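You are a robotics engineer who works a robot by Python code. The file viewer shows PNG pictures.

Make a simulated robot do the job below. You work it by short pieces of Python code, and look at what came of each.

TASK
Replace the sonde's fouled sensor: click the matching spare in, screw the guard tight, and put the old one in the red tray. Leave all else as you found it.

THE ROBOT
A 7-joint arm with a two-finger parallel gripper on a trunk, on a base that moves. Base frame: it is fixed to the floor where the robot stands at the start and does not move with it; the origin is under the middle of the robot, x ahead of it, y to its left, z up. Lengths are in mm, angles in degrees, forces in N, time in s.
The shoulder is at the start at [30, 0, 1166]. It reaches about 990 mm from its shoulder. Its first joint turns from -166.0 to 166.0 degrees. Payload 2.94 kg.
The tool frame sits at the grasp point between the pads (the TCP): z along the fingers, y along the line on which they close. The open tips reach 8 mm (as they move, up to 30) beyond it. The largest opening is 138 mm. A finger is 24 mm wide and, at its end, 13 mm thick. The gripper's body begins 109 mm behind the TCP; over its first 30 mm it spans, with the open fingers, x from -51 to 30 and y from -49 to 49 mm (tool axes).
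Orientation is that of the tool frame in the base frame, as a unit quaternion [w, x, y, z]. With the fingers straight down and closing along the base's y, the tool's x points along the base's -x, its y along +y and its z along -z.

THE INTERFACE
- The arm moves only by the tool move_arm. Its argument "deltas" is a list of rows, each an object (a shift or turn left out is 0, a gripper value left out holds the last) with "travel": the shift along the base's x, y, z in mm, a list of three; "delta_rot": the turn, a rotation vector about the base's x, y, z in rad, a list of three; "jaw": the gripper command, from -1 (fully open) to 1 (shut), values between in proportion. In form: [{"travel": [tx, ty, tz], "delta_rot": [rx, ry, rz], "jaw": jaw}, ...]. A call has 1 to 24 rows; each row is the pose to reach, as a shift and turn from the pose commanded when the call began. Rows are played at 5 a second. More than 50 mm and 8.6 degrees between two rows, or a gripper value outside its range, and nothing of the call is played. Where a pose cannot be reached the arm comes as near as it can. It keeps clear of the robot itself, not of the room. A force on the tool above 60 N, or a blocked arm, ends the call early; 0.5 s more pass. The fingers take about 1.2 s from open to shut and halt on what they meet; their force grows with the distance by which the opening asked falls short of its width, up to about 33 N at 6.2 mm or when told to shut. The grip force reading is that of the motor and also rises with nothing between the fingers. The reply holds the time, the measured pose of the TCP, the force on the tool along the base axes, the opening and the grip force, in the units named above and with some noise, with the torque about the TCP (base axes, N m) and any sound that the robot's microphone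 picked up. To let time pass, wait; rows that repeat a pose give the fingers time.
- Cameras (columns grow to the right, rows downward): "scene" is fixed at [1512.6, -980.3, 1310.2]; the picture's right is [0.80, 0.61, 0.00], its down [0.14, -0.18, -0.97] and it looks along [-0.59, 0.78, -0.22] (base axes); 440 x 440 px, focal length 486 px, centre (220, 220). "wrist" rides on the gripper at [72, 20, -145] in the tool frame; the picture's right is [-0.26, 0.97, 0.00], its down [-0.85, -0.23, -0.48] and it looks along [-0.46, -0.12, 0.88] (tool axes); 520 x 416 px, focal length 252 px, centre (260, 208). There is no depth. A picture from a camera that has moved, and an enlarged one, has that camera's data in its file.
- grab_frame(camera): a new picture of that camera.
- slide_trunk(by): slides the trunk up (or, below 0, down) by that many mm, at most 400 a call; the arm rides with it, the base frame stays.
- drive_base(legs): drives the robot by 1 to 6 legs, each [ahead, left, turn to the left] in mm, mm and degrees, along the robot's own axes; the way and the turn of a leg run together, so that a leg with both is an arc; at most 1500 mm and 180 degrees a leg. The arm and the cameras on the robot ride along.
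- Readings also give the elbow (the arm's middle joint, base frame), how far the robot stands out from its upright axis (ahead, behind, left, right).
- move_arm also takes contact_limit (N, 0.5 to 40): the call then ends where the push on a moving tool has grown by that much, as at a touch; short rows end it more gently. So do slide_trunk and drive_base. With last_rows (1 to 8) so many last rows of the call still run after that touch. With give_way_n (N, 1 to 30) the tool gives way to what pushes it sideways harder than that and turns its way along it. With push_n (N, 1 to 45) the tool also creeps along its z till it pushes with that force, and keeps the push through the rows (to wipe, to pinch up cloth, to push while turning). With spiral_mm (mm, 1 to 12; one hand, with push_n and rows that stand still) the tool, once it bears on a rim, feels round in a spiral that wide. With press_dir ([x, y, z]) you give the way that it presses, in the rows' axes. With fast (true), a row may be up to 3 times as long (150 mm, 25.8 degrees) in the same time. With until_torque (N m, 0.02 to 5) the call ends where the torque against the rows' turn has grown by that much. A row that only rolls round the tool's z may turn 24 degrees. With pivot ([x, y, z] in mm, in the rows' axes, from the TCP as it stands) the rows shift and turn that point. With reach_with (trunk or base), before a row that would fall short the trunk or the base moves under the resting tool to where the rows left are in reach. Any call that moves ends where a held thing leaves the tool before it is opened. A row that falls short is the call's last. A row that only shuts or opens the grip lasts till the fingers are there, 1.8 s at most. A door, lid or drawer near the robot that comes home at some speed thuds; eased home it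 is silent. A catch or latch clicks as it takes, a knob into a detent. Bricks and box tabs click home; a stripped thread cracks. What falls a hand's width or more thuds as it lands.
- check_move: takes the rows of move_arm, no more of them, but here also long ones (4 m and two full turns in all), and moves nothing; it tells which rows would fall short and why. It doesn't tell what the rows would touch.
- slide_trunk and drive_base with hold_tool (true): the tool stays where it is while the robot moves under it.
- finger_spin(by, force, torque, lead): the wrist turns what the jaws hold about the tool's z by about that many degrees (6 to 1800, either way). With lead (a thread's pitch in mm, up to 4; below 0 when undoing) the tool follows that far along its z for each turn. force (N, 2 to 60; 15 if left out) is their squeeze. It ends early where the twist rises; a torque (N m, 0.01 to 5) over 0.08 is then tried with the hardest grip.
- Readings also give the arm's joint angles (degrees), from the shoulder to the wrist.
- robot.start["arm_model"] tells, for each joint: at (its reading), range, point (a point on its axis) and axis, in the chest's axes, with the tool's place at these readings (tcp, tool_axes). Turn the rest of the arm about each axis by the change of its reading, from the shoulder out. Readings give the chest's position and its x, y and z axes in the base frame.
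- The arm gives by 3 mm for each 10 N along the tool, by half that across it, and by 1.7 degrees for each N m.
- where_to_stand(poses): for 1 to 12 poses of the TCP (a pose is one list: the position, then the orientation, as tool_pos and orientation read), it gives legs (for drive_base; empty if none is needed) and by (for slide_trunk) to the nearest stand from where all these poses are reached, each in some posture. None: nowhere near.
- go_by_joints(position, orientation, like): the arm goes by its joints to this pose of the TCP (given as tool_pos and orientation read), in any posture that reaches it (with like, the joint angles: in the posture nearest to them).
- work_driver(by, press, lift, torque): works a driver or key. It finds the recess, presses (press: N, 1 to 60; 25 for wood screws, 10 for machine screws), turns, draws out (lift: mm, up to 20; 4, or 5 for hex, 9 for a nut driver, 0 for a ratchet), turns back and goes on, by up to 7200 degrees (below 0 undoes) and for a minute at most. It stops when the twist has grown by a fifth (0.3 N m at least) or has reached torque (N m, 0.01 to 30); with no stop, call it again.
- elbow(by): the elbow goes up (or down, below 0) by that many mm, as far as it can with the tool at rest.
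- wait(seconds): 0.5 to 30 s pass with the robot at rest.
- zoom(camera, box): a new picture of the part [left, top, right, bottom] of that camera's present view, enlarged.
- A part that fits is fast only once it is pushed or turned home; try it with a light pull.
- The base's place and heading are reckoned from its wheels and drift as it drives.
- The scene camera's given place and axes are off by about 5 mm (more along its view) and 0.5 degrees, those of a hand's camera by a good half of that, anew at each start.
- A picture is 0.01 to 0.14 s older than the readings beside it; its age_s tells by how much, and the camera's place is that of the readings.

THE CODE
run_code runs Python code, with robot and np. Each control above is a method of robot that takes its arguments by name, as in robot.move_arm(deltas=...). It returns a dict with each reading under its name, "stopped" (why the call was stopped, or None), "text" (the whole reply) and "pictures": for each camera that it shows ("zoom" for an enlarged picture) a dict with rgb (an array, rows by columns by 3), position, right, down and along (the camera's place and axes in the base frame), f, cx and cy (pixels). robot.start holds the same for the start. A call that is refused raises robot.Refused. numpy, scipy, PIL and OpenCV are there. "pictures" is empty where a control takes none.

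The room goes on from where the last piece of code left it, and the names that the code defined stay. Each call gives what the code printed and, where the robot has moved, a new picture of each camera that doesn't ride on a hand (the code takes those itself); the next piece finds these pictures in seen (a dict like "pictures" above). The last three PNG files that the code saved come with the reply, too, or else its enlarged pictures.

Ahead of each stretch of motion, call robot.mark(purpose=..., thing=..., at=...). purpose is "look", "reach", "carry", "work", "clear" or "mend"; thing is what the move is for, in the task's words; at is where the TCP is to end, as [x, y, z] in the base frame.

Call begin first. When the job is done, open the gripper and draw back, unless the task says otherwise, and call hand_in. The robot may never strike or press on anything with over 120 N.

Request:
begin()

```text
The code runs in /workdir/runs/start0.
t: 0.0
tool_pos: [388.0, -260.3, 1104.6]
orientation: [-0.001, -0.001, 1.0, 0.0]
force: [-0.5, -0.6, 0.1]
ft_torque: [0.03, 0.0, 0.01]
finger_gap: 138.0
grasp_force: 0.1
joint angles: [22.4, 13.8, -15.9, 104.3, 4.2, 62.5, -39.9]
elbow: [134.2, -51.8, 1506.4]
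trunk travel left (down, up): [-386.0, 68.0]
robot x, y, heading: [-1.0, -0.2, -0.1]
stands out: [438.0, 283.0, 283.0, 354.0]
chest position: [0.3, 0.5, 1165.4]
chest axes: [[1.0, 0.0, 0.0], [0.0, 1.0, 0.0], [0.0, 0.0, 1.0]]
at 0 s; pictures: scene
```

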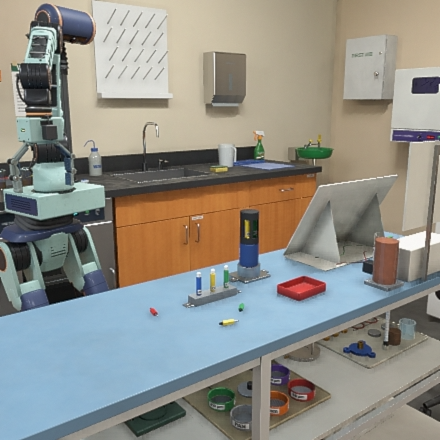

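```python
from PIL import Image
print(robot.start.keys())
print(robot.start['arm_model'])
def save(p,name): Image.fromarray(np.asarray(p['rgb']).astype(np.uint8)).save(name)
r=robot.zoom(camera='scene',box=[170,190,310,330]); z=r['pictures']['zoom']; save(z,'a.png'); print({k:v for k,v in z.items() if k!='rgb'}, z['rgb'].shape)
r=robot.zoom(camera='scene',box=[210,200,290,290]); z=r['pictures']['zoom']; save(z,'b.png')
r=robot.grab_frame(camera='wrist'); w=r['pictures']['wrist']; save(w,'c.png'); print({k:v for k,v in w.items() if k!='rgb'})
```

```text
dict_keys(['stopped', 'text', 't', 'tool_pos', 'orientation', 'force', 'ft_torque', 'finger_gap', 'grasp_force', 'joint angles', 'elbow', 'trunk travel left (down, up)', 'robot x, y, heading', 'stands out', 'chest position', 'chest axes', 'pictures', 'arm_model'])
{'at': [22.44, 13.78, -15.91, 104.26, 4.22, 62.53, -39.86], 'range': [[-164.0, 164.0], [-84.0, 118.0], [-147.0, 147.0], [2.0, 147.0], [-164.0, 164.0], [-115.0, 115.0], [-172.0, 172.0]], 'point': [[30.0, 0.0, -140.0], [30.0, 0.0, 0.0], [53.8, -9.8, 104.9], [135.2, -53.6, 341.8], [225.2, -125.4, 320.4], [387.3, -260.8, 210.6], [387.3, -260.8, 140.6]], 'axis': [[0.0, 0.0, -1.0], [0.3817, 0.9243, 0.0], [0.2202, -0.0909, 0.9712], [0.6131, 0.7873, -0.0653], [0.6811, -0.5686, -0.4613], [0.6409, 0.7676, 0.0], [0.0, 0.0, -1.0]], 'slides': [False, False, False, False, False, False, False], 'tcp': [387.3, -260.8, -61.4], 'tool_axes': [[-1.0, 0.0, 0.0], [0.0, 1.0, 0.0], [0.0, 0.0, -1.0]]}
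{'position': array([1512.6, -980.3, 1310.2]), 'right': array([0.7956, 0.6059, 0.    ]), 'down': array([ 0.1361, -0.1788, -0.9744]), 'along': array([-0.5904,  0.7752, -0.2247]), 'f': 1528.8, 'cx': 157.1, 'cy': 94.3, 'age_s': 0.104} (440, 440, 3)
{'position': array([ 316.3, -241.5, 1249.6]), 'right': array([ 2.611e-01,  9.654e-01, -8.000e-04]), 'down': array([ 0.8482, -0.229 ,  0.4775]), 'along': array([ 0.4607, -0.1253, -0.8787]), 'f': 251.8, 'cx': 260.0, 'cy': 208.0, 'age_s': 0.104}
at 0 s; pictures: a.png, b.png, c.png
```

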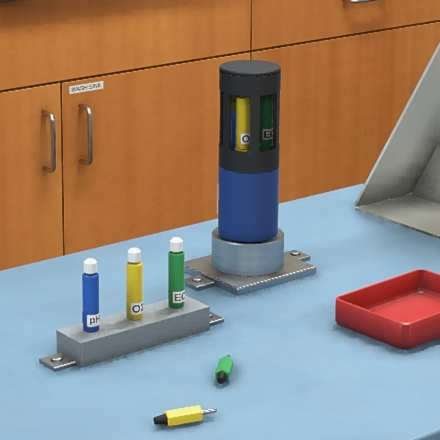

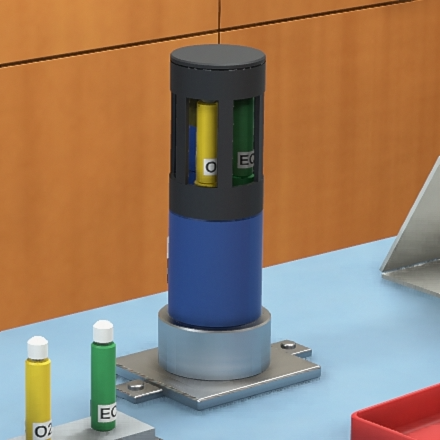

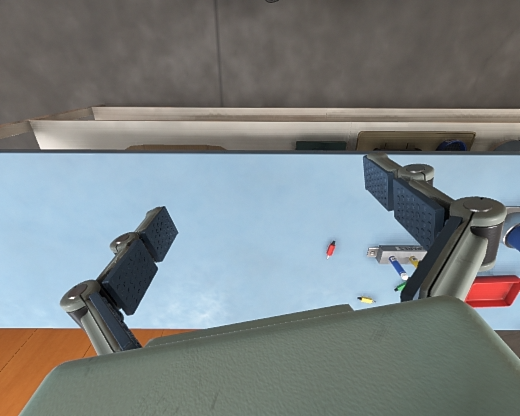

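```python
def ray(p,u,v):
    d=np.array(p['along'])+np.array(p['right'])*(u-p['cx'])/p['f']+np.array(p['down'])*(v-p['cy'])/p['f']
    return np.array(p['position'],float), d/np.linalg.norm(d)
def tri(*rs):
    A=np.zeros((3,3));b=np.zeros(3)
    for o,d in rs:
        M=np.eye(3)-np.outer(d,d);A+=M;b+=M@o
    X=np.linalg.solve(A,b)
    return X,[float(np.linalg.norm(np.cross(X-o,d))) for o,d in rs]
def onz(p,u,v,z):
    o,d=ray(p,u,v); return o+d*(z-o[2])/d[2]
def proj(p,X):
    d=np.array(X,float)-p['position']; k=d@p['along']
    return np.array([p['cx']+p['f']*(d@p['right'])/k,p['cy']+p['f']*(d@p['down'])/k])
def zoom(cam,box,name):
    z=robot.zoom(camera=cam,box=box)['pictures']['zoom']; save(z,name); return z
zw=zoom('wrist',[310,190,520,330],'a.png'); print(zw['rgb'].shape)
zs=zoom('scene',[135,245,255,365],'b.png')
zs2=zoom('scene',[260,160,440,340],'c.png')
```

```text
(416, 520, 3)
at 0 s; pictures: a.png, b.png, c.png
```

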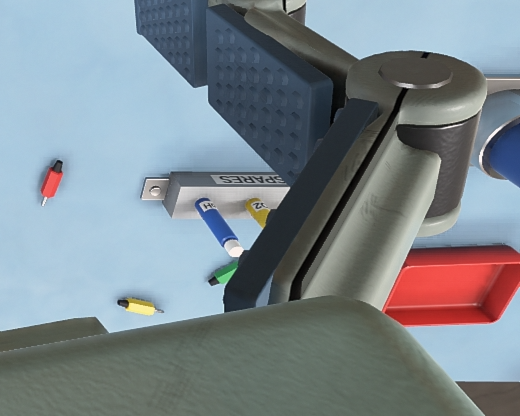

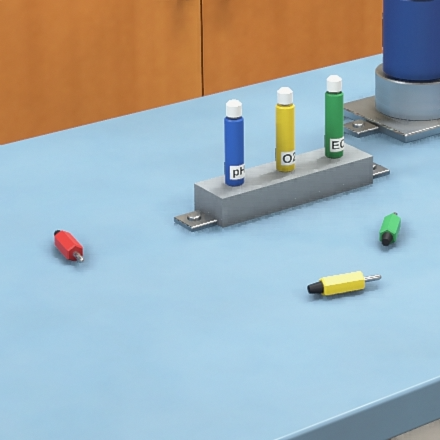

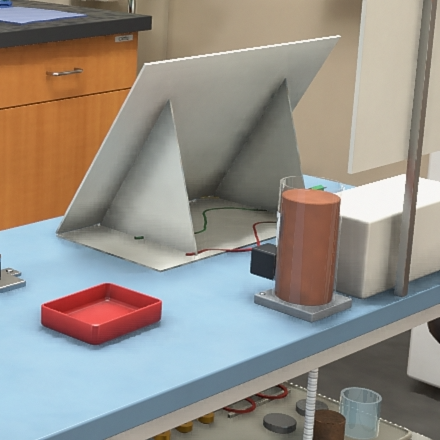

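```python
np.set_printoptions(precision=1,suppress=True)
for n,a,b in [('red',(52,182),(68,245)),('yel',(140,306),(342,283)),('screw',(155,190),(195,215)),('bluetop',(236,250),(234,102)),('bluebase',(203,203),(235,183))]:
    print(n,tri(ray(zw,*a),ray(zs,*b)))
S=robot.start['pictures']['scene']
print({k:v for k,v in S.items() if k!='rgb'})
zb=zoom('scene',[215,203,289,277],'a.png')
zc=zoom('scene',[225,203,275,253],'b.png')
zd=zoom('scene',[180,255,250,325],'c.png')
```

```text
red (array([ 689.4, -178.9,  810. ]), [3.2024775627344004, 3.202477562734405])
yel (array([ 872.8, -112.6,  807.5]), [4.364639585847276, 4.364639585847278])
screw (array([725. , -89.6, 809.3]), [5.243763405703839, 5.2437634057039215])
bluetop (array([733.9, -56. , 885.4]), [6.114722640156613, 6.1147226401565264])
bluebase (array([735.1, -56. , 825.6]), [4.618865795321588, 4.6188657953215415])
{'position': array([1512.6, -980.3, 1310.2]), 'right': array([0.8, 0.6, 0. ]), 'down': array([ 0.1, -0.2, -1. ]), 'along': array([-0.6,  0.8, -0.2]), 'f': 486.4, 'cx': 220.0, 'cy': 220.0, 'age_s': 0.104}
at 0 s; pictures: a.png, b.png, c.png
```

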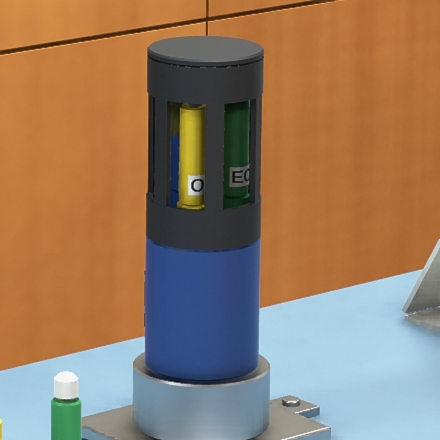

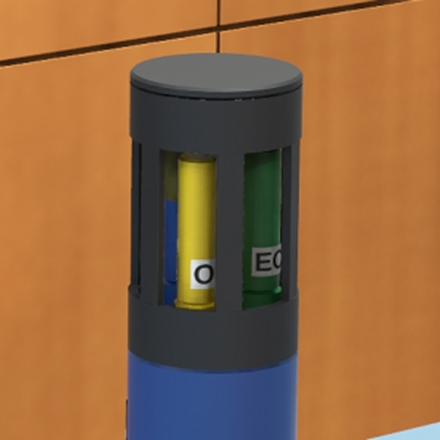

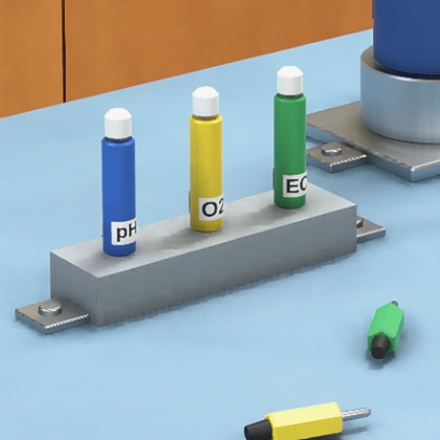

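```python
ze=zoom('scene',[218,235,292,309],'a.png')
for zt in (800,805,810):
    print(zt,'tray',[onz(zs2,u,v,zt+22) for u,v in [(42,306),(106,283),(162,300),(96,325)]])
    print(' tray wrist',[onz(zw,u,v,zt+22) for u,v in [(410,250),(490,323)]])
    print(' table edge',onz(w,100,153,zt),onz(w,400,153,zt),onz(w,100,329,zt),onz(w,500,331,zt))
    print(' sonde wrist',onz(zw,505,140,zt+40))
    print(' rack', [onz(zd,u,v,zt+24) for u,v in [(120,252),(207,227),(290,204),(51,253),(97,276),(356,203)]])
```

```text
800 tray [array([854.9, 150. , 822. ]), array([876.3, 265.7, 822. ]), array([956.6, 252.3, 822. ]), array([932.9, 135. , 822. ])]
 tray wrist [array([839.8, 123.1, 822. ]), array([963.9, 212.4, 822. ])]
 table edge [ 366.4 -556.7  800. ] [508.6 -30.5 800. ] [ 803.1 -829.7  800. ] [1098.2  233.7  800. ]
 sonde wrist [713.  164.6 840. ]
 rack [array([730.3, -45.1, 824. ]), array([741.8,  -0. , 824. ]), array([753.9,  44. , 824. ]), array([707.8, -63.7, 824. ]), array([739.7, -71.3, 824. ]), array([776.4,  62.7, 824. ])]
805 tray [array([861.6, 138.4, 827. ]), array([882.8, 252.9, 827. ]), array([962.3, 239.7, 827. ]), array([938.8, 123.6, 827. ])]
 tray wrist [array([833.7, 118.9, 827. ]), array([956.4, 207.1, 827. ])]
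 table edge [ 365.9 -553.2  805. ] [506.4 -32.9 805. ] [ 797.7 -823.2  805. ] [1089.6  228.4  805. ]
 sonde wrist [708.1 159.6 845. ]
 rack [array([738.3, -54.7, 829. ]), array([749.7, -10.1, 829. ]), array([761.7,  33.5, 829. ]), array([716. , -73.1, 829. ]), array([747.6, -80.7, 829. ]), array([784. ,  51.9, 829. ])]
810 tray [array([868.3, 126.8, 832. ]), array([889.4, 240.2, 832. ]), array([968. , 227.1, 832. ]), array([944.8, 112.2, 832. ])]
 tray wrist [array([827.6, 114.6, 832. ]), array([948.8, 201.8, 832. ])]
 table edge [ 365.3 -549.7  810. ] [504.3 -35.2 810. ] [ 792.3 -816.7  810. ] [1080.9  223.1  810. ]
 sonde wrist [703.3 154.7 850. ]
 rack [array([746.4, -64.3, 834. ]), array([757.7, -20.2, 834. ]), array([769.5,  22.9, 834. ]), array([724.3, -82.5, 834. ]), array([755.6, -90. , 834. ]), array([791.6,  41.2, 834. ])]
at 0 s; pictures: a.png
```

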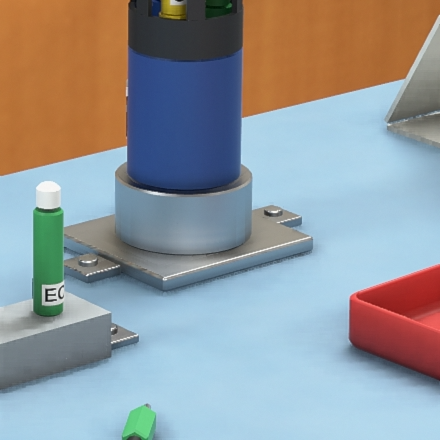

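```python
from scipy.spatial.transform import Rotation as Rot
for zt in (800,803,806):
    C=onz(ze,183.5,232,zt+8); 
    dep=(C-S['position'])@S['along']
    def hz(p,u,v):
        o,d=ray(p,u,v); t=((C[:2]-o[:2])@d[:2])/(d[:2]@d[:2]); return o+t*d
    top=hz(zb,205.5,48)
    print(zt,C,'top',top,'guard bottom',hz(zb,203,237),'slot top',hz(zb,204,90),'slot bot',hz(zb,204,195),'dia',115*((top-S['position'])@S['along'])/zb['f'])
def quat(R):
    q=Rot.from_matrix(R).as_quat(); return [q[3],q[0],q[1],q[2]]
def Rq(q): return Rot.from_quat([q[1],q[2],q[3],q[0]]).as_matrix()
R0=np.diag([-1.,1,-1])
def Rdown(yaw): return Rot.from_euler('z',yaw,degrees=True).as_matrix()@R0
for yaw in (-90,-45,-15,0,45,90,180):
    ps=[[720,170,z]+quat(Rdown(yaw)) for z in (940,1000,1120)]+[[735,-52,870]+quat(Rdown(yaw))]+[[900,190,850]+quat(Rdown(yaw)),[900,190,1000]+quat(Rdown(yaw))]
    r=robot.where_to_stand(poses=ps); print(yaw,r['text'])
    r=robot.where_to_stand(poses=ps[:4]); print(yaw,r['text'])
```

```text
800 [716.  213.4 808. ] top [ 715.5  213.1 1007.5] guard bottom [715.6 213.1 908.3] slot top [715.2 212.8 985.7] slot bot [715.8 213.2 930.6] dia 58.19826342587645
803 [720.7 206.2 811. ] top [ 720.3  206.  1009.3] guard bottom [720.4 206.  910.7] slot top [719.9 205.7 987.6] slot bot [720.5 206.1 932.8] dia 57.850603548780406
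806 [725.5 199.1 814. ] top [ 725.1  198.8 1011.1] guard bottom [725.1 198.9 913.1] slot top [724.7 198.6 989.6] slot bot [725.3 199.  935.1] dia 57.50294367168437
-90 legs: [[300.0, 375.0, 0.0]]
by: 0.0
-90 legs: [[225.0, 75.0, 0.0]]
by: 0.0
-45 legs: [[300.0, 375.0, 0.0]]
by: 0.0
-45 legs: [[225.0, 75.0, 0.0]]
by: 0.0
-15 legs: [[300.0, 375.0, 0.0]]
by: 0.0
-15 legs: [[225.0, 75.0, 0.0]]
by: 0.0
0 legs: [[300.0, 375.0, 0.0]]
by: 0.0
0 legs: [[225.0, 75.0, 0.0]]
by: 0.0
45 legs: [[300.0, 375.0, 0.0]]
by: 0.0
45 legs: [[225.0, 75.0, 0.0]]
by: 0.0
90 legs: [[300.0, 375.0, 0.0]]
by: 0.0
90 legs: [[225.0, 75.0, 0.0]]
by: 0.0
180 legs: [[300.0, 375.0, 0.0]]
by: 0.0
180 legs: [[225.0, 75.0, 0.0]]
by: 0.0
at 0 s; pictures: scene
```

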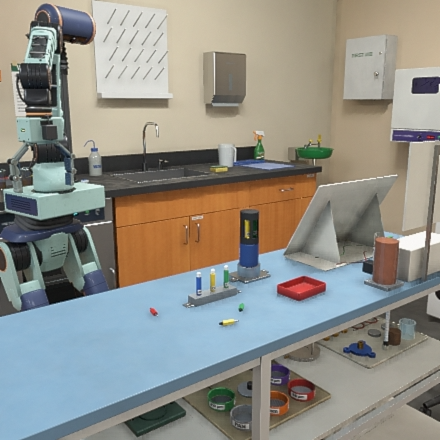

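```python
def show(r):
    print({k:r[k] for k in ('stopped','t','tool_pos','orientation','force','ft_torque','finger_gap','grasp_force','joint angles') if k in r})
robot.mark(purpose='reach',thing='sonde guard',at=[528,-70,1105])
r=robot.drive_base(legs=[[183,309,-15]]); print(r['text'])
w1=robot.grab_frame(camera='wrist')['pictures']['wrist']; save(w1,'a.png')
```

```text
t: 3.3
tool_pos: [530.7, -64.4, 1104.7]
orientation: [0.0, 0.13, 0.992, 0.0]
force: [0.0, -0.8, 0.3]
ft_torque: [-0.02, -0.01, 0.03]
finger_gap: 138.0
grasp_force: 0.1
joint angles: [22.4, 13.8, -15.9, 104.3, 4.2, 62.5, -39.9]
elbow: [339.9, 199.6, 1508.1]
trunk travel left (down, up): [-386.0, 68.0]
robot x, y, heading: [224.6, 284.0, -15.0]
stands out: [438.0, 283.0, 283.0, 354.0]
chest position: [222.1, 286.4, 1166.0]
chest axes: [[0.9666, -0.2564, 0.0], [0.2564, 0.9666, 0.0002], [-0.0001, -0.0002, 1.0]]
at 3 s; pictures: scene, a.png
```

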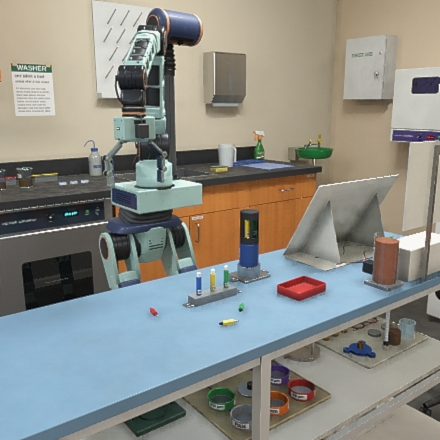

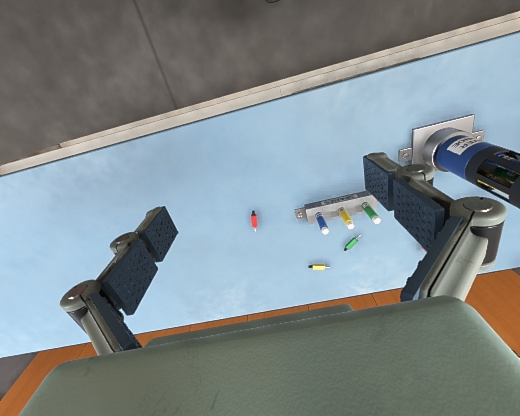

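```python
z1a=zoom('wrist',[290,175,390,255],'a.png')
z1b=zoom('wrist',[395,105,520,205],'b.png')
print({k:v for k,v in z1b.items() if k!='rgb'})
```

```text
{'position': array([ 465.9,  -27.8, 1248.3]), 'right': array([ 0.5,  0.9, -0. ]), 'down': array([ 0.8, -0.4,  0.5]), 'along': array([ 0.4, -0.2, -0.9]), 'f': 1047.7, 'cx': -561.6, 'cy': 428.5, 'age_s': 0.1}
at 3 s; pictures: a.png, b.png
```

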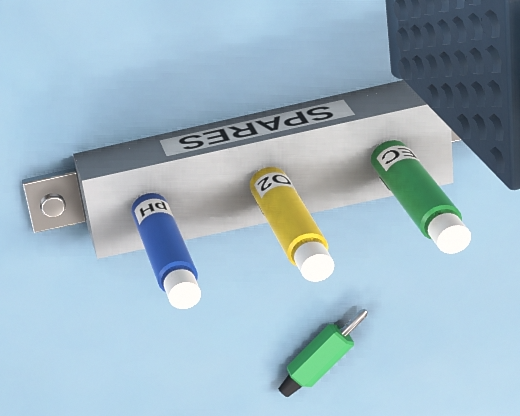

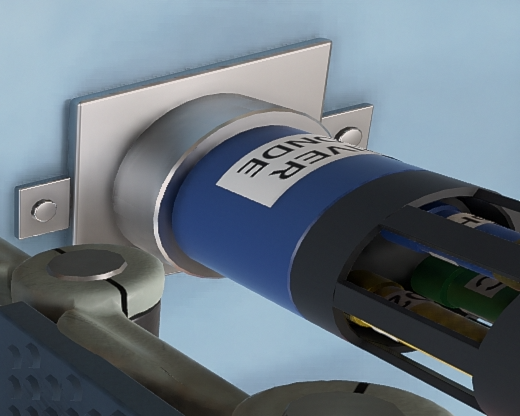

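```python
np.set_printoptions(precision=2,suppress=True)
print('screwL',tri(ray(z1b,42,210),ray(ze,88,259)))
print('screwR',tri(ray(z1b,350,135),ray(ze,273,210)))
print('rackscrew',tri(ray(z1a,52,206),ray(zd,49,307)), tri(ray(z1a,52,206),ray(zw,155,190)))
print('blue',tri(ray(z1a,184,295),ray(zd,117,112)),tri(ray(z1a,184,295),ray(zw,236,250)))
print('yel',tri(ray(z1a,317,267),ray(zd,205,90)))
print('grn',tri(ray(z1a,454,239),ray(zd,290,70)))
```

```text
screwL (array([709.57, 131.41, 812.86]), [4.049343982961539, 4.049343982961457])
screwR (array([742.82, 251.02, 811.82]), [4.979614246990963, 4.979614246990863])
rackscrew (array([724.04, -84.79, 810.55]), [0.5531214630447168, 0.553121463044588]) (array([735.5 , -88.05, 791.48]), [0.6867385158707273, 0.686738515870784])
blue (array([732.17, -50.9 , 887.63]), [1.8187716364187525, 1.818771636418849]) (array([744.9 , -53.64, 868.81]), [0.5156291112132316, 0.5156291112133877])
yel (array([744.57,  -8.42, 887.71]), [2.7586608237608536, 2.758660823760608])
grn (array([757.48,  34.13, 887.38]), [3.455075503867334, 3.4550755038675214])
at 3 s; pictures: none, as the robot has not moved
```

```python
fL=zoom('wrist',[80,200,230,320],'a.png')
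fR=zoom('wrist',[335,140,485,260],'b.png')
Rt=Rq(r['orientation']); Pt=np.array(r['tool_pos'])
print(Rt.T@(w1['position']-Pt), Rt.T@w1['right'],Rt.T@w1['down'],Rt.T@w1['along'])
for y,p in ((-69,fL),(69,fR)):
    for x in (-12,12):
        for z in (8,-25,-57):
            print(x,y,z,proj(p,Pt+Rt@np.array([x,y,z])))
```

```text
[  72.04   18.67 -143.6 ] [-0.26  0.97  0.  ] [-0.85 -0.23 -0.48] [-0.46 -0.13  0.88]
-12 -69 8 [326.03 119.68]
-12 -69 -25 [269.48 226.1 ]
-12 -69 -57 [189.71 376.2 ]
12 -69 8 [275.17  22.05]
12 -69 -25 [203.93 116.84]
12 -69 -57 [100.42 254.55]
-12 69 8 [113.16 171.19]
-12 69 -25 [192.07 257.85]
-12 69 -57 [308.93 386.19]
12 69 8 [104.42  51.46]
12 69 -25 [188.23 118.04]
12 69 -57 [317.2 220.5]
at 3 s; pictures: a.png, b.png
```

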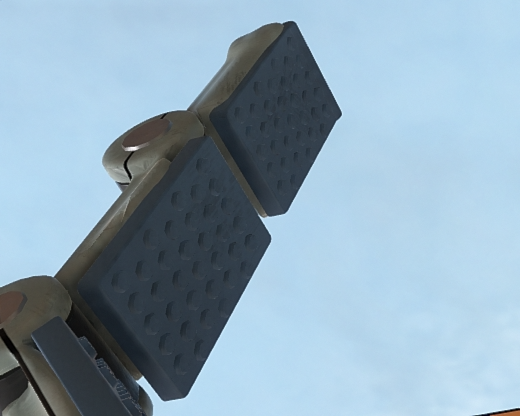

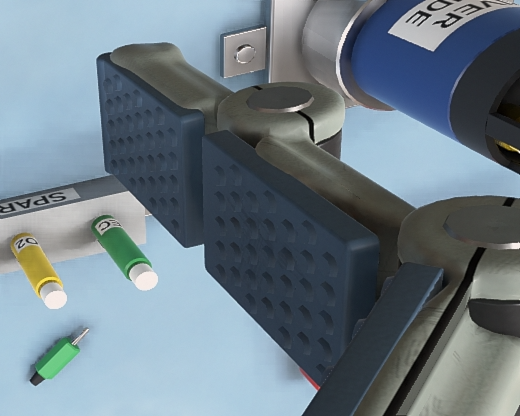

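```python
from scipy.spatial.transform import Slerp
from scipy.interpolate import PchipInterpolator
def grab(name=None):
    g=robot.grab_frame(camera='wrist'); p=g['pictures']['wrist']
    if name: save(p,name)
    return p,g
p,g=grab(); print(g['text'])
cmdP=np.array(g.get('tool_pos',r['tool_pos']),float); cmdR=Rdown(-15.0); cmdJ=-1.0
def jaw(gap): return float(np.clip(1-gap/69.,-1,1))
def plan(wps,R=None,J=None,step=40,n=None,ease=True,jspan=(0,1),rspan=(0,1)):
    pts=np.array([cmdP]+[np.array(x,float) for x in wps])
    s=np.r_[0,np.cumsum(np.linalg.norm(np.diff(pts,axis=0),axis=1)+1e-6)]
    f=PchipInterpolator(s,pts,axis=0)
    R=cmdR if R is None else R
    rv=Rot.from_matrix(R@cmdR.T).as_rotvec()
    k=1.5 if ease else 1
    if n is None: n=int(max(1,np.ceil(k*s[-1]/step),np.ceil(k*np.degrees(np.linalg.norm(rv))/8/(rspan[1]-rspan[0]))))
    rows=[]
    for i in range(1,n+1):
        u=i/n; e=3*u*u-2*u**3 if ease else u
        er=np.clip((e-rspan[0])/(rspan[1]-rspan[0]),0,1)
        row={'travel':[float(x) for x in f(e*s[-1])-cmdP],'delta_rot':[float(x) for x in rv*er]}
        if J is not None: row['jaw']=float(cmdJ+(J-cmdJ)*np.clip((u-jspan[0])/(jspan[1]-jspan[0]),0,1))
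        rows.append(row)
    return rows,pts[-1],R
def go(wps,R=None,J=None,step=40,n=None,ease=True,jspan=(0,1),rspan=(0,1),**kw):
    global cmdP,cmdR,cmdJ
    rows,P,R=plan(wps,R,J,step,n,ease,jspan,rspan)
    r=robot.move_arm(deltas=rows,**kw)
    if r['stopped'] or 'push_n' in kw or 'give_way_n' in kw:
        cmdP=np.array(r['tool_pos'],float); cmdR=Rq(r['orientation'])
    else: cmdP=P; cmdR=R
    if J is not None: cmdJ=J
    print(r['text']); return r
rows,_,_=plan([[650,85,1100],[726,191,1068]],J=jaw(92))
print(robot.check_move(deltas=rows)['text'])
robot.mark(purpose='reach',thing='sonde guard',at=[726,191,1000])
r=go([[650,85,1100],[726,191,1068]],J=jaw(92))
w2,g2=grab('a.png')
z2=zoom('wrist',[160,90,360,250],'b.png')
```

```text
taken
every row is in reach
t: 6.4
tool_pos: [726.4, 190.9, 1067.0]
orientation: [-0.001, 0.13, 0.992, 0.003]
force: [0.2, 0.3, -0.6]
ft_torque: [0.0, 0.0, 0.04]
finger_gap: 91.9
grasp_force: 0.1
joint angles: [-6.1, 21.6, -2.3, 99.1, 1.3, 59.4, 3.3]
elbow: [414.8, 250.4, 1489.3]
joints allow a turn about the tool's z of: [220.0, -220.0]
trunk travel left (down, up): [-386.0, 68.0]
robot x, y, heading: [224.9, 284.2, -15.0]
stands out: [562.0, 283.0, 283.0, 283.0]
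chest position: [222.4, 286.8, 1166.0]
chest axes: [[0.9665, -0.2565, -0.0001], [0.2565, 0.9665, 0.0], [0.0001, 0.0, 1.0]]
at 6 s; pictures: scene, a.png, b.png
```

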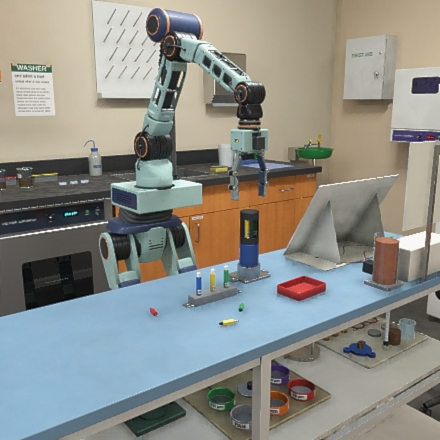

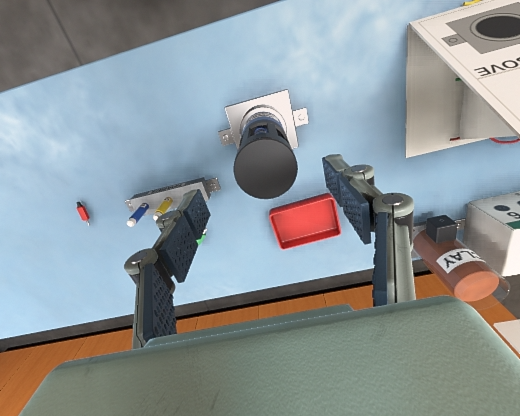

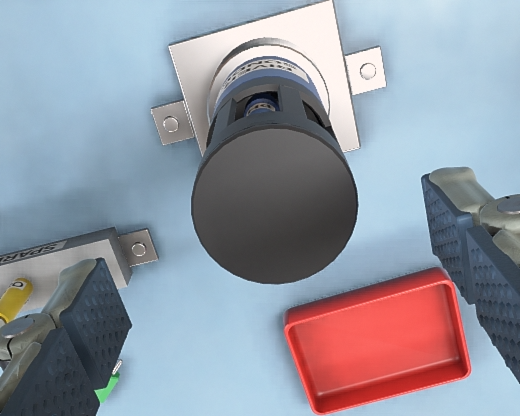

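```python
r2=r
z2a=zoom('wrist',[205,85,355,205],'a.png')
z2L=zoom('wrist',[130,180,260,284],'b.png')
z2R=zoom('wrist',[290,145,420,249],'c.png')
print('screwL',tri(ray(z1b,42,210),ray(z2,171,124)))
print('screwR',tri(ray(z1b,350,135),ray(z2,368,71)))
print('screwL',tri(ray(ze,88,259),ray(z2,171,124)))
print('screwR',tri(ray(ze,273,210),ray(z2,368,71)))
Rt=Rq(r['orientation']); Pt=np.array(r['tool_pos'])
print(Rt.T@(w2['position']-Pt), np.round(Rt.T@np.c_[w2['right'],w2['down'],w2['along']],4).tolist())
```

```text
screwL (array([715.98, 133.2 , 796.91]), [1.1575536802326591, 1.157553680232666])
screwR (array([748.47, 253.66, 798.27]), [1.9065548238164116, 1.9065548238165428])
screwL (array([713.08, 135.47, 814.8 ]), [1.8887436355517484, 1.8887436355517262])
screwR (array([746.48, 251.56, 815.96]), [0.1702759865455246, 0.17027598654542112])
[  70.57   19.47 -144.1 ] [[-0.2626, -0.8476, -0.461], [0.9648, -0.2293, -0.1281], [0.003, -0.4785, 0.8781]]
at 6 s; pictures: a.png, b.png, c.png
```

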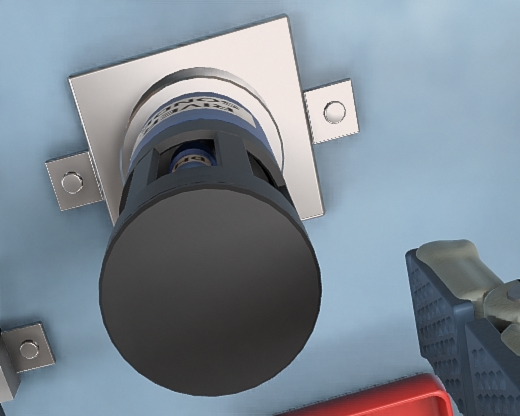

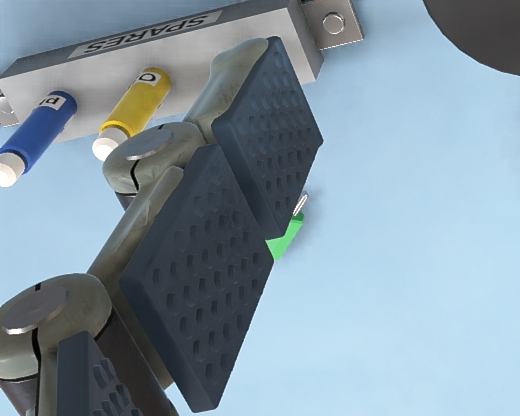

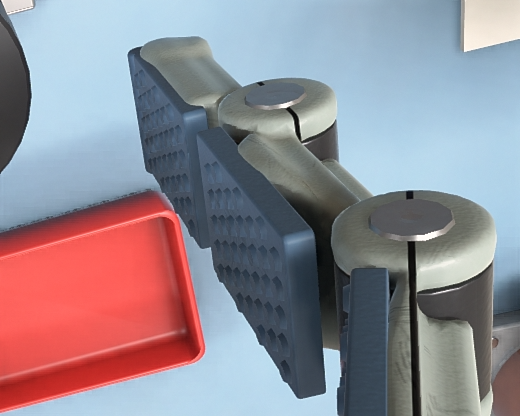

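```python
import cv2
np.set_printoptions(precision=4,suppress=True)
for i in range(4):
    p,g=grab(); print(p['position'],p['right'],p['along'])
print(g.keys())
def edgefit(p,a,b,half=5):
    im=np.asarray(p['rgb']).astype(float); ch=im[...,2]-im[...,0]+im[...,2]*0.3
    pts=[]
    for u in range(a[0],b[0],4):
        v0=a[1]+(b[1]-a[1])*(u-a[0])/(b[0]-a[0]); v0=int(round(v0))
        col=ch[v0-half:v0+half+1,u]; d=np.abs(np.diff(col)); k=d.argmax()
        lo,hi=max(k-1,0),min(k+2,len(d)); kk=(d[lo:hi]*np.arange(lo,hi)).sum()/d[lo:hi].sum()
        pts.append((u+.5,v0-half+kk+1))
    pts=np.array(pts); x=(pts[:,0]-260)/260
    c=np.polyfit(x,pts[:,1],2); return c,np.std(np.polyval(c,x)-pts[:,1]),pts
for p,a,b in ((w1,(2,177),(518,32)),(w,(2,153),(355,154)),(w2,(2,91),(280,3))):
    c,s,pts=edgefit(p,a,b); print(c,s)
```

```text
[ 663.4  227.  1211.4] [0.5023 0.8646 0.0018] [ 0.4114 -0.2371 -0.8801]
[ 663.4  227.  1211.4] [0.5023 0.8646 0.0018] [ 0.4114 -0.2371 -0.8801]
[ 663.4  227.  1211.4] [0.5023 0.8646 0.0018] [ 0.4114 -0.2371 -0.8801]
[ 663.4  227.  1211.4] [0.5023 0.8646 0.0018] [ 0.4114 -0.2371 -0.8801]
dict_keys(['stopped', 'text', 'taken', 'pictures'])
[  0.106  -72.6249 104.5524] 0.1484062133676223
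[  0.3369   1.3825 153.8495] 0.12083276672387587
Traceback (most recent call last):
  File "code12", line 18, in <module>
    c,s,pts=edgefit(p,a,b); print(c,s)
            ~~~~~~~^^^^^^^
  File "code12", line 12, in edgefit
    col=ch[v0-half:v0+half+1,u]; d=np.abs(np.diff(col)); k=d.argmax()
                                                           ~~~~~~~~^^
ValueError: attempt to get argmax of an empty sequence
at 6 s; pictures: none, as the robot has not moved
```

```python
from scipy.optimize import least_squares
from scipy.ndimage import map_coordinates
np.set_printoptions(precision=2,suppress=True)
def overlay(p,pts,name,scale=2,box=None):
    im=np.asarray(p['rgb']).astype(np.uint8).copy(); im=cv2.resize(im,None,fx=scale,fy=scale,interpolation=cv2.INTER_CUBIC)
    for q in pts: cv2.circle(im,(int(round(q[0]*scale)),int(round(q[1]*scale))),2,(255,0,255),-1)
    Image.fromarray(im).save(name)
circ=[(99,290),(320,283),(210,396),(210,189),(131,364),(289,362),(135,217),(285,215)]
def fitcirc(p,pts,z):
    X=np.array([onz(p,u,v,z)[:2] for u,v in pts]); 
    s=least_squares(lambda a:np.linalg.norm(X-a[:2],axis=1)-a[2],np.r_[X.mean(0),20]); return s.x,s.fun
for z in (1000,1005,1010,1015): print(z,fitcirc(z2a,circ,z))
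overlay(z2a,circ,'a.png')
sz=zoom('scene',[210,150,290,230],'b.png')
sz2=zoom('scene',[215,110,285,205],'c.png')
```

```text
1000 (array([732.51, 192.93,  27.84]), array([ 0.36,  0.27,  0.01, -0.3 , -0.18, -0.17, -0.06,  0.08]))
1005 (array([730.88, 193.73,  27.19]), array([ 0.35,  0.26,  0.01, -0.29, -0.18, -0.17, -0.06,  0.07]))
1010 (array([729.25, 194.54,  26.53]), array([ 0.34,  0.25,  0.01, -0.29, -0.17, -0.17, -0.06,  0.07]))
1015 (array([727.61, 195.34,  25.87]), array([ 0.34,  0.25,  0.01, -0.28, -0.17, -0.16, -0.06,  0.07]))
at 6 s; pictures: a.png, b.png, c.png
```

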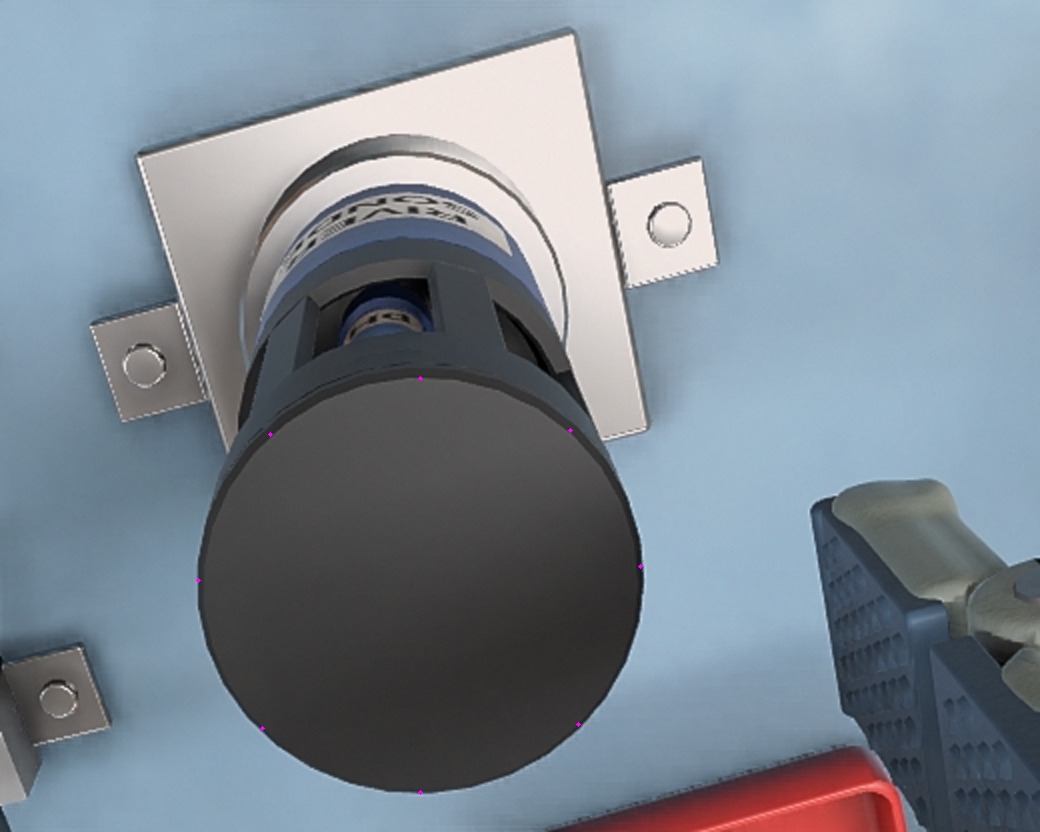

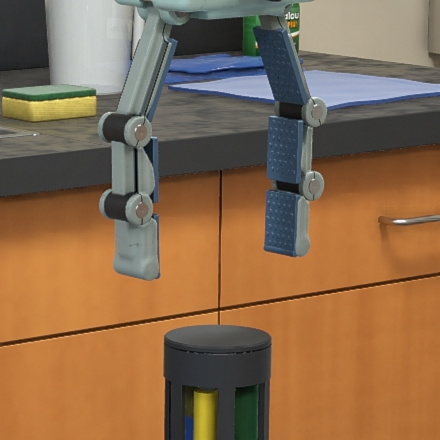

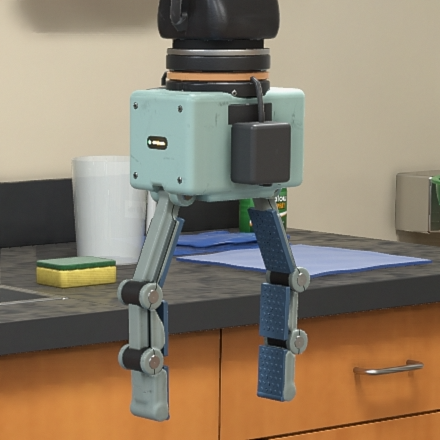

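```python
def camR(p):
    M=np.c_[p['right'],p['down'],p['along']]; U,_,Vt=np.linalg.svd(M); return U@Vt
# nominal mount from readings
M0=[Rq(robot.start['orientation']).T@camR(w), Rq(r2['orientation']).T@camR(w2)]
Rm=Rot.from_matrix(M0).mean().as_matrix(); tm=np.array([71.8,19.5,-144.8])
def toolpose(p):
    R=camR(p)@Rm.T; return np.array(p['position'])-R@tm,R
print(toolpose(w)[0],toolpose(w1)[0],toolpose(w2)[0])
def corr(p,d):
    R=camR(p); R2=R@Rot.from_rotvec(d[3:6]).as_matrix()
    q=dict(p); q['position']=np.array(p['position'])+R@d[:3]; q['right'],q['down'],q['along']=R2.T; return q
obs={'sL':[('w',z1b,42,210),('w',z2a,72,182.5),('s',ze,88,259)],
 'sR':[('w',z1b,350,135),('w',z2a,335,112.5),('s',ze,273,210)],
 'rk':[('w',z1a,52,206),('s',zd,49,307)],
 'bl':[('w',z1a,184,295),('s',zd,117,112),('w',z2L,5,175)],
 'ye':[('w',z1a,317,267),('s',zd,205,90),('w',z2L,105,150)],
 'gr':[('w',z1a,454,239),('s',zd,290,70)],
 'c1':[('w',z1b,77,101),('w',z2a,69,78),('s',ze,64,224)],
 'c2':[('w',z1b,332,40),('w',z2a,287,16)],
 'c3':[('w',z2a,324,215),('s',ze,313,237)],
 't1':[('w',z1b,19,188),('w',z2a,46,163)],
 't2':[('w',z1b,373,104),('w',z2a,351,79)],
}
pads=[(fL,-1,0,[(294,21),(343,114),(222,130),(284,214),(210,136),(272,237),(99,289),(185,397)]),
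      (fR,1,0,[(96,57),(105,171),(181,124),(185,247),(203,137),(206,266),(350,251),None]),
      (z2L,-1,1,[(279,36),(324,141),(222,126),(285,236),(216,144),(274,258),(137,291),(217,409)]),
      (z2R,1,1,[(127,52),(146,170),(181,119),(198,247),(195,135),(214,271),(283,237),(299,398)])]
gaps=[138,91.9]
names=list(obs)
def unpack(x): return x[:6],x[6:12],x[12:19],x[19:23],x[23:].reshape(-1,3)
def res(x):
    dw,ds,fg,G,X=unpack(x); out=[]
    out+=list(dw[:3]/3.5)+list(dw[3:]/0.006)+list(ds[:3]/10)+list(ds[3:]/0.012)
    for i,n in enumerate(names):
        for c,p,u,v in obs[n]:
            out+=list((proj(corr(p,dw if c=='w' else ds),X[i])-(u,v))/1.2)
    for p,s,gi,cs in pads:
        P,R=toolpose(p); q=corr(p,dw)
        for k,c in enumerate(cs):
            if c is None: continue
            zz=fg[2+gi]-[0,fg[4],fg[5],fg[6]][k//2]
            out+=list((proj(q,P+R@np.array([fg[1]*(1 if k%2==0 else -1),s*(gaps[gi]/2+fg[0]),zz]))-c)/3)
    out+=[fg[0]/0.7,(fg[1]-12)/0.7,(fg[2]-8)/1]
    q=corr(z2a,dw); out+=[(np.linalg.norm(onz(q,u,v,G[2])[:2]-G[:2])-G[3])/0.4 for u,v in circ]
    q=corr(zc,ds); out+=list((proj(q,G[:3])-(216.5,72))/1.5); out+=[(2*G[3]*q['f']/((G[:3]-q['position'])@q['along'])-172)/1.5]
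    out+=list((G[:2]-(X[0]+X[1])[:2]/2)/0.4)
    P,R=toolpose(w2); q=corr(sz,ds)
    for c,xx,s in (((159,277),-12,-1),((264,252),12,1),((296,256),-12,1)):
        out+=list((proj(q,P+R@np.array([xx,s*46,fg[3]]))-c)/1.5)
    return np.array(out)
X0=[tri(*[ray(p,u,v) for c,p,u,v in obs[n]])[0] for n in names]
x0=np.r_[np.zeros(12),[0,12,8,22,27,32,60],[730,193,1003,28.5],np.ravel(X0)]
sol=least_squares(res,x0,x_scale='jac'); dw,ds,fg,G,X=unpack(sol.x)
cov=np.linalg.inv(sol.jac.T@sol.jac); sd=np.sqrt(np.diag(cov))
print('dw',dw[:3],np.degrees(dw[3:]),'ds',ds[:3],np.degrees(ds[3:])); print('fg',fg,'G',G,sd[19:23]); print(dict(zip(names,X))); print(sol.cost,len(sol.fun)); print(sol.fun)
```

```text
[ 387.95 -260.7  1104.69] [ 529.88  -64.79 1103.24] [ 727.44  190.43 1066.26]
dw [-1.06 -0.4  -6.96] [-0.03 -0.26  0.39] ds [ 13.94   0.46 -10.41] [-0.42 -0.6   0.01]
fg [ 1.8  11.44  8.51 24.76 34.56 40.54 74.76] G [ 729.87  192.3  1001.4    28.61] [0.36 0.28 1.15 0.14]
{'sL': array([712.59, 132.22, 802.49]), 'sR': array([746.34, 252.78, 803.03]), 'rk': array([728.55, -89.18, 800.59]), 'bl': array([737.69, -54.67, 878.7 ]), 'ye': array([749.38, -11.53, 879.49]), 'gr': array([762.46,  32.23, 878.96]), 'c1': array([674.07, 157.93, 804.12]), 'c2': array([700.78, 252.12, 804.34]), 'c3': array([786.08, 227.28, 803.16]), 't1': array([698.9 , 126.9 , 800.81]), 't2': array([738.35, 265.  , 801.01])}
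118.17265517826277 150
[-0.3  -0.11 -1.99 -0.09 -0.75  1.13  1.39  0.05 -1.04 -0.61 -0.87  0.01
 -0.34 -0.04 -0.28  0.47  0.8  -0.06 -1.37  1.26 -0.09 -1.52  1.91 -1.26
 -0.78 -0.24  0.81 -0.27  0.28  0.04  0.48  0.4  -0.71 -0.11 -0.34  0.33
 -1.2  -0.54  1.34 -0.14  0.25  0.11 -0.32  0.22  2.64  1.42  0.94  0.09
 -4.47  2.11 -0.02  0.14  0.02 -0.15 -0.34 -0.17  0.4  -0.09 -0.04  0.37
  0.04 -0.39  0.01 -0.07 -0.01  0.08 -1.04  1.06 -1.87 -0.52  0.48 -3.56
 -0.29  1.32 -0.35  1.26 -0.13  1.11  0.5   1.27  0.71  2.5   1.55 -1.66
  1.64 -3.42  0.62 -1.59  1.01 -0.3  -0.65 -0.96 -0.33 -0.44 -2.27 -0.22
 -1.53  0.95 -2.04 -0.78  1.98  0.71 -1.03  1.33  0.7   1.01  0.13  1.08
  2.99 -1.78  1.03  1.72  1.69 -1.57  1.63 -3.01  0.56 -0.54  1.24  0.32
 -0.47 -0.84 -0.5  -1.51 -2.56  2.9  -2.36  1.45  2.56 -0.8   0.51  0.23
  0.52 -0.02 -1.48 -0.83 -0.42 -0.98 -0.26  1.34 -0.19 -2.06  1.01 -0.51
  2.31  0.33 -0.27 -1.17 -2.08  0.49]
at 6 s; pictures: none, as the robot has not moved
```

```python
def corr(p,d):
    R=camR(p); R2=R@Rot.from_rotvec(d[3:6]).as_matrix()
    q=dict(p); q['position']=np.array(p['position'])+R@d[:3]; q['right'],q['down'],q['along']=R2.T
    if len(d)>6: q['f']=p['f']*(1+d[6])
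    return q
obs['c1']=obs['c1'][:2]
def unpack(x): return x[:7],x[7:14],x[14:26],x[26:30],x[30:].reshape(-1,3)
def res(x):
    dw,ds,fg,G,X=unpack(x); out=[]
    out+=list(dw[:3]/[3,3,5])+list(dw[3:6]/0.006)+[dw[6]/0.02]+list(ds[:3]/10)+list(ds[3:6]/0.012)+[ds[6]/0.02]
    for i,n in enumerate(names):
        for c,p,u,v in obs[n]:
            out+=list((proj(corr(p,dw if c=='w' else ds),X[i])-(u,v))/1.2)
    for p,s,gi,cs in pads:
        P,R=toolpose(p); q=corr(p,dw)
        for k,c in enumerate(cs):
            if c is None: continue
            back=[0,fg[4],fg[5],fg[6]][k//2]; zz=fg[2+gi]-back
            hw=[fg[1],fg[1],fg[7],fg[7]][k//2]
            yy=gaps[gi]/2+fg[0]+fg[8+gi]*back/100+(fg[10] if k>=4 else 0)+(fg[11] if gi==0 else 0)
            out+=list((proj(q,P+R@np.array([hw*(1 if k%2==0 else -1),s*yy,zz]))-c)/3)
    out+=[fg[0]/0.7,(fg[1]-12)/0.7,(fg[2]-8)/1,fg[8]/3,fg[9]/3,fg[10]/2,fg[11]/1]
    q=corr(z2a,dw); out+=[(np.linalg.norm(onz(q,u,v,G[2])[:2]-G[:2])-G[3])/0.4 for u,v in circ]
    q=corr(zc,ds); out+=list((proj(q,G[:3])-(216.5,72))/1.5); out+=[(2*G[3]*q['f']/((G[:3]-q['position'])@q['along'])-172)/1.5]
    out+=list((G[:2]-(X[0]+X[1])[:2]/2)/0.4)
    P,R=toolpose(w2); q=corr(sz,ds)
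    for c,xx,s in (((159,277),-12,-1),((264,252),12,1),((296,256),-12,1)):
        out+=list((proj(q,P+R@np.array([xx,s*46,fg[3]]))-c)/1.5)
    return np.array(out)
x0=np.r_[np.zeros(14),[0,12,8,22,27,32,60,12,0,0,0,0],[730,193,1003,28.5],np.ravel(X0)]
sol=least_squares(res,x0,x_scale='jac'); dw,ds,fg,G,X=unpack(sol.x)
cov=np.linalg.inv(sol.jac.T@sol.jac); sd=np.sqrt(np.diag(cov))
print('dw',dw[:3],np.degrees(dw[3:6]),dw[6],'ds',ds[:3],np.degrees(ds[3:6]),ds[6]); print('fg',fg,'G',G,sd[26:30]); print(dict(zip(names,X))); print(sol.cost,len(sol.fun)); print(sol.fun)
```

```text
dw [-0.93 -2.54 -4.61] [-0.57 -0.28  0.35] -0.012471409245618393 ds [-3.73  1.34  1.52] [-0.33  0.16 -0.01] 0.006668280166414493
fg [ 0.58 11.56  8.01 24.33 33.12 38.68 71.93 11.5   3.08  3.48  0.24  0.07] G [ 729.76  192.42 1002.19   28.48] [0.38 0.29 1.24 0.18]
{'sL': array([712.95, 132.21, 806.3 ]), 'sR': array([746.57, 252.34, 806.36]), 'rk': array([729.08, -89.07, 805.75]), 'bl': array([737.95, -54.6 , 882.36]), 'ye': array([749.55, -11.48, 883.01]), 'gr': array([762.55,  32.18, 882.48]), 'c1': array([674.26, 157.06, 804.94]), 'c2': array([701.34, 251.56, 806.41]), 'c3': array([786.15, 226.94, 807.16]), 't1': array([699.47, 126.57, 803.63]), 't2': array([738.78, 264.44, 803.56])}
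44.87903631675832 154
[-0.31 -0.85 -0.92 -1.67 -0.81  1.   -0.62 -0.37  0.13  0.15 -0.49  0.24
 -0.01  0.33  0.98 -0.14 -0.19  0.37 -0.64  0.66 -0.34  1.24  0.06 -1.69
  0.62 -0.27  0.    0.   -0.    0.    0.33 -0.26  0.26  0.37 -0.57  0.29
 -0.46 -0.01 -1.01 -0.63  1.32  0.2  -0.1  -0.05  0.13 -0.09 -0.07  0.54
  0.07 -0.58 -0.03  0.24  0.03 -0.25 -0.25 -0.13  0.29 -0.07 -0.03  0.33
  0.04 -0.35  0.   -0.02 -0.    0.03  0.13  1.5  -0.42  0.08  0.9  -3.47
  0.42  1.31 -0.27  1.21  0.14  0.71 -0.46  0.35 -0.07  0.81  0.14 -0.08
  0.12 -1.51  0.21 -0.66  0.29  0.77 -0.51 -0.38 -0.58  0.01 -0.34 -0.85
  0.06  1.11 -0.25 -0.38  2.19  0.68 -0.59  1.27  0.34  0.92 -0.09  0.66
  0.55 -2.4  -1.21  0.35 -0.31 -0.17 -0.35 -1.31  0.1  -0.02  0.62  0.97
 -0.18 -0.71 -0.47 -1.53  0.34  1.57 -0.11 -0.29  0.83 -0.63  0.01  1.03
  1.16  0.12  0.07  0.43  0.59 -0.06 -0.86 -0.81 -0.5  -0.48  0.15  0.68
  0.21 -0.97  0.    0.36  2.13  0.4  -0.69 -1.19 -1.97  0.52]
at 6 s; pictures: none, as the robot has not moved
```

```python
r=go([cmdP+[2.3,2.0,-68]],J=jaw(76),step=30)
w3,g=grab('a.png'); z3=zoom('wrist',[185,150,355,286],'b.png'); s3=zoom('scene',[213,185,287,259],'c.png')
print(toolpose(w3)[0],cmdP)
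```

```text
t: 7.6
tool_pos: [727.8, 192.3, 998.8]
orientation: [0.0, 0.13, 0.992, 0.002]
force: [-0.2, -0.6, 1.0]
ft_torque: [-0.01, 0.02, 0.01]
finger_gap: 75.4
grasp_force: 0.1
joint angles: [-6.2, 27.0, -2.1, 103.2, 1.3, 49.8, 3.5]
elbow: [442.6, 249.4, 1472.5]
joints allow a turn about the tool's z of: [210.0, -220.0]
trunk travel left (down, up): [-386.0, 68.0]
robot x, y, heading: [224.9, 284.2, -15.0]
stands out: [563.0, 283.0, 283.0, 283.0]
chest position: [222.4, 286.8, 1166.0]
chest axes: [[0.9665, -0.2565, -0.0001], [0.2565, 0.9665, 0.0], [0.0001, 0.0, 1.0]]
[727.52 193.44 999.41] [ 728.3  193.  1000. ]
at 8 s; pictures: scene, a.png, b.png, c.png
```

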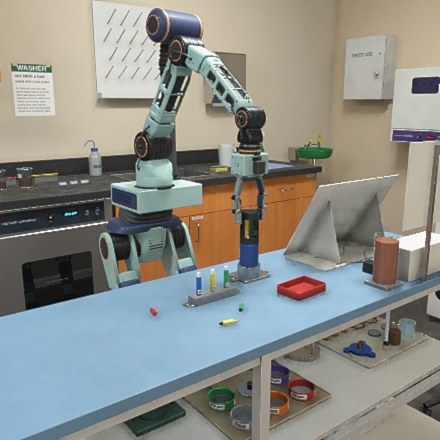

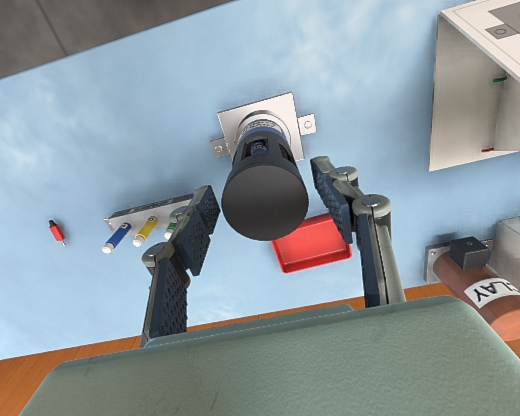

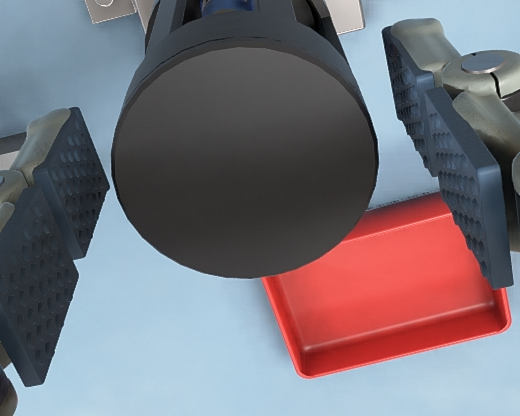

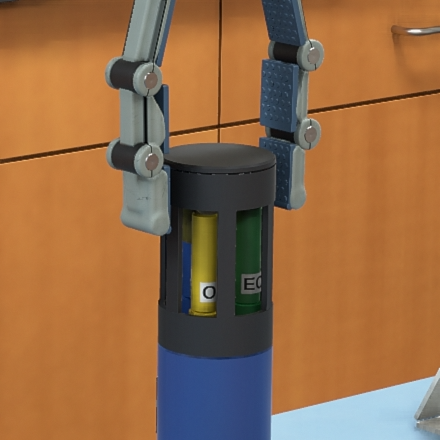

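```python
def tcam(p):
    "corrected camera in the tool frame"
    q=dict(p); q['position']=tm; q['right'],q['down'],q['along']=Rm.T; return corr(q,dw)
circ3=[(112,160),(377,158),(245,278),(245,47),(152,243),(338,243),(155,77),(335,77)]
t3=tcam(z3)
for z in (-5,-3,-1,1): print(z,fitcirc(t3,circ3,z))
for nm,c in (('L+',(78,107)),('L-',(110,186)),('R+',(381,29)),('R-',(398,117))): print(nm,onz(t3,*c,27))
for nm,c in (('L-',(85,258)),('R-',(429,177))): print(nm,onz(t3,*c,27-33))
q=corr(s3,ds); P,R=toolpose(w3)
print([proj(q,P+R@np.array([xx,s*38,27])) for xx,s in ((-12,-1),(-12,1))],proj(q,G[:3]))
```

```text
-5 (array([ 0.24,  1.39, 28.06]), array([ 0.25,  0.11,  0.1 , -0.21, -0.32, -0.  ,  0.12, -0.04]))
-3 (array([-0.83,  1.13, 28.45]), array([ 0.25,  0.11,  0.1 , -0.22, -0.32, -0.  ,  0.12, -0.04]))
-1 (array([-1.9 ,  0.87, 28.84]), array([ 0.26,  0.11,  0.1 , -0.22, -0.33, -0.  ,  0.12, -0.04]))
1 (array([-2.96,  0.61, 29.24]), array([ 0.26,  0.12,  0.1 , -0.22, -0.33, -0.  ,  0.12, -0.04]))
L+ [ 12.15 -38.1   27.  ]
L- [-11.47 -38.22  27.  ]
R+ [11.69 38.43 27.  ]
R- [-12.08  38.5   27.  ]
L- [-11.09 -39.2   -6.  ]
R- [-11.05  38.99  -6.  ]
[array([172.49, 229.37]), array([287.61, 206.79])] [218.3  155.88]
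at 8 s; pictures: none, as the robot has not moved
```

```python
r=go([cmdP+[1.0,0.7,0]],J=jaw(52),n=3,jspan=(0,0.67))
w4,g=grab(); z4=zoom('wrist',[185,150,355,286],'b.png')
print(toolpose(w4)[0],cmdP)
```

```text
t: 9.1
tool_pos: [729.1, 192.2, 999.6]
orientation: [0.0, 0.13, 0.992, 0.002]
force: [-2.2, -2.6, 0.4]
ft_torque: [-0.03, 0.02, 0.03]
finger_gap: 57.3
grasp_force: 19.0
joint angles: [-6.3, 27.1, -2.1, 103.0, 1.3, 49.9, 3.6]
elbow: [442.6, 249.4, 1472.5]
joints allow a turn about the tool's z of: [210.0, -220.0]
trunk travel left (down, up): [-386.0, 68.0]
robot x, y, heading: [224.8, 284.2, -15.0]
stands out: [564.0, 283.0, 283.0, 283.0]
chest position: [222.1, 286.7, 1166.0]
chest axes: [[0.9665, -0.2566, 0.0002], [0.2566, 0.9665, 0.0002], [-0.0002, -0.0001, 1.0]]
[ 729.24  193.5  1000.64] [ 729.3  193.7 1000. ]
at 9 s; pictures: scene, b.png
```

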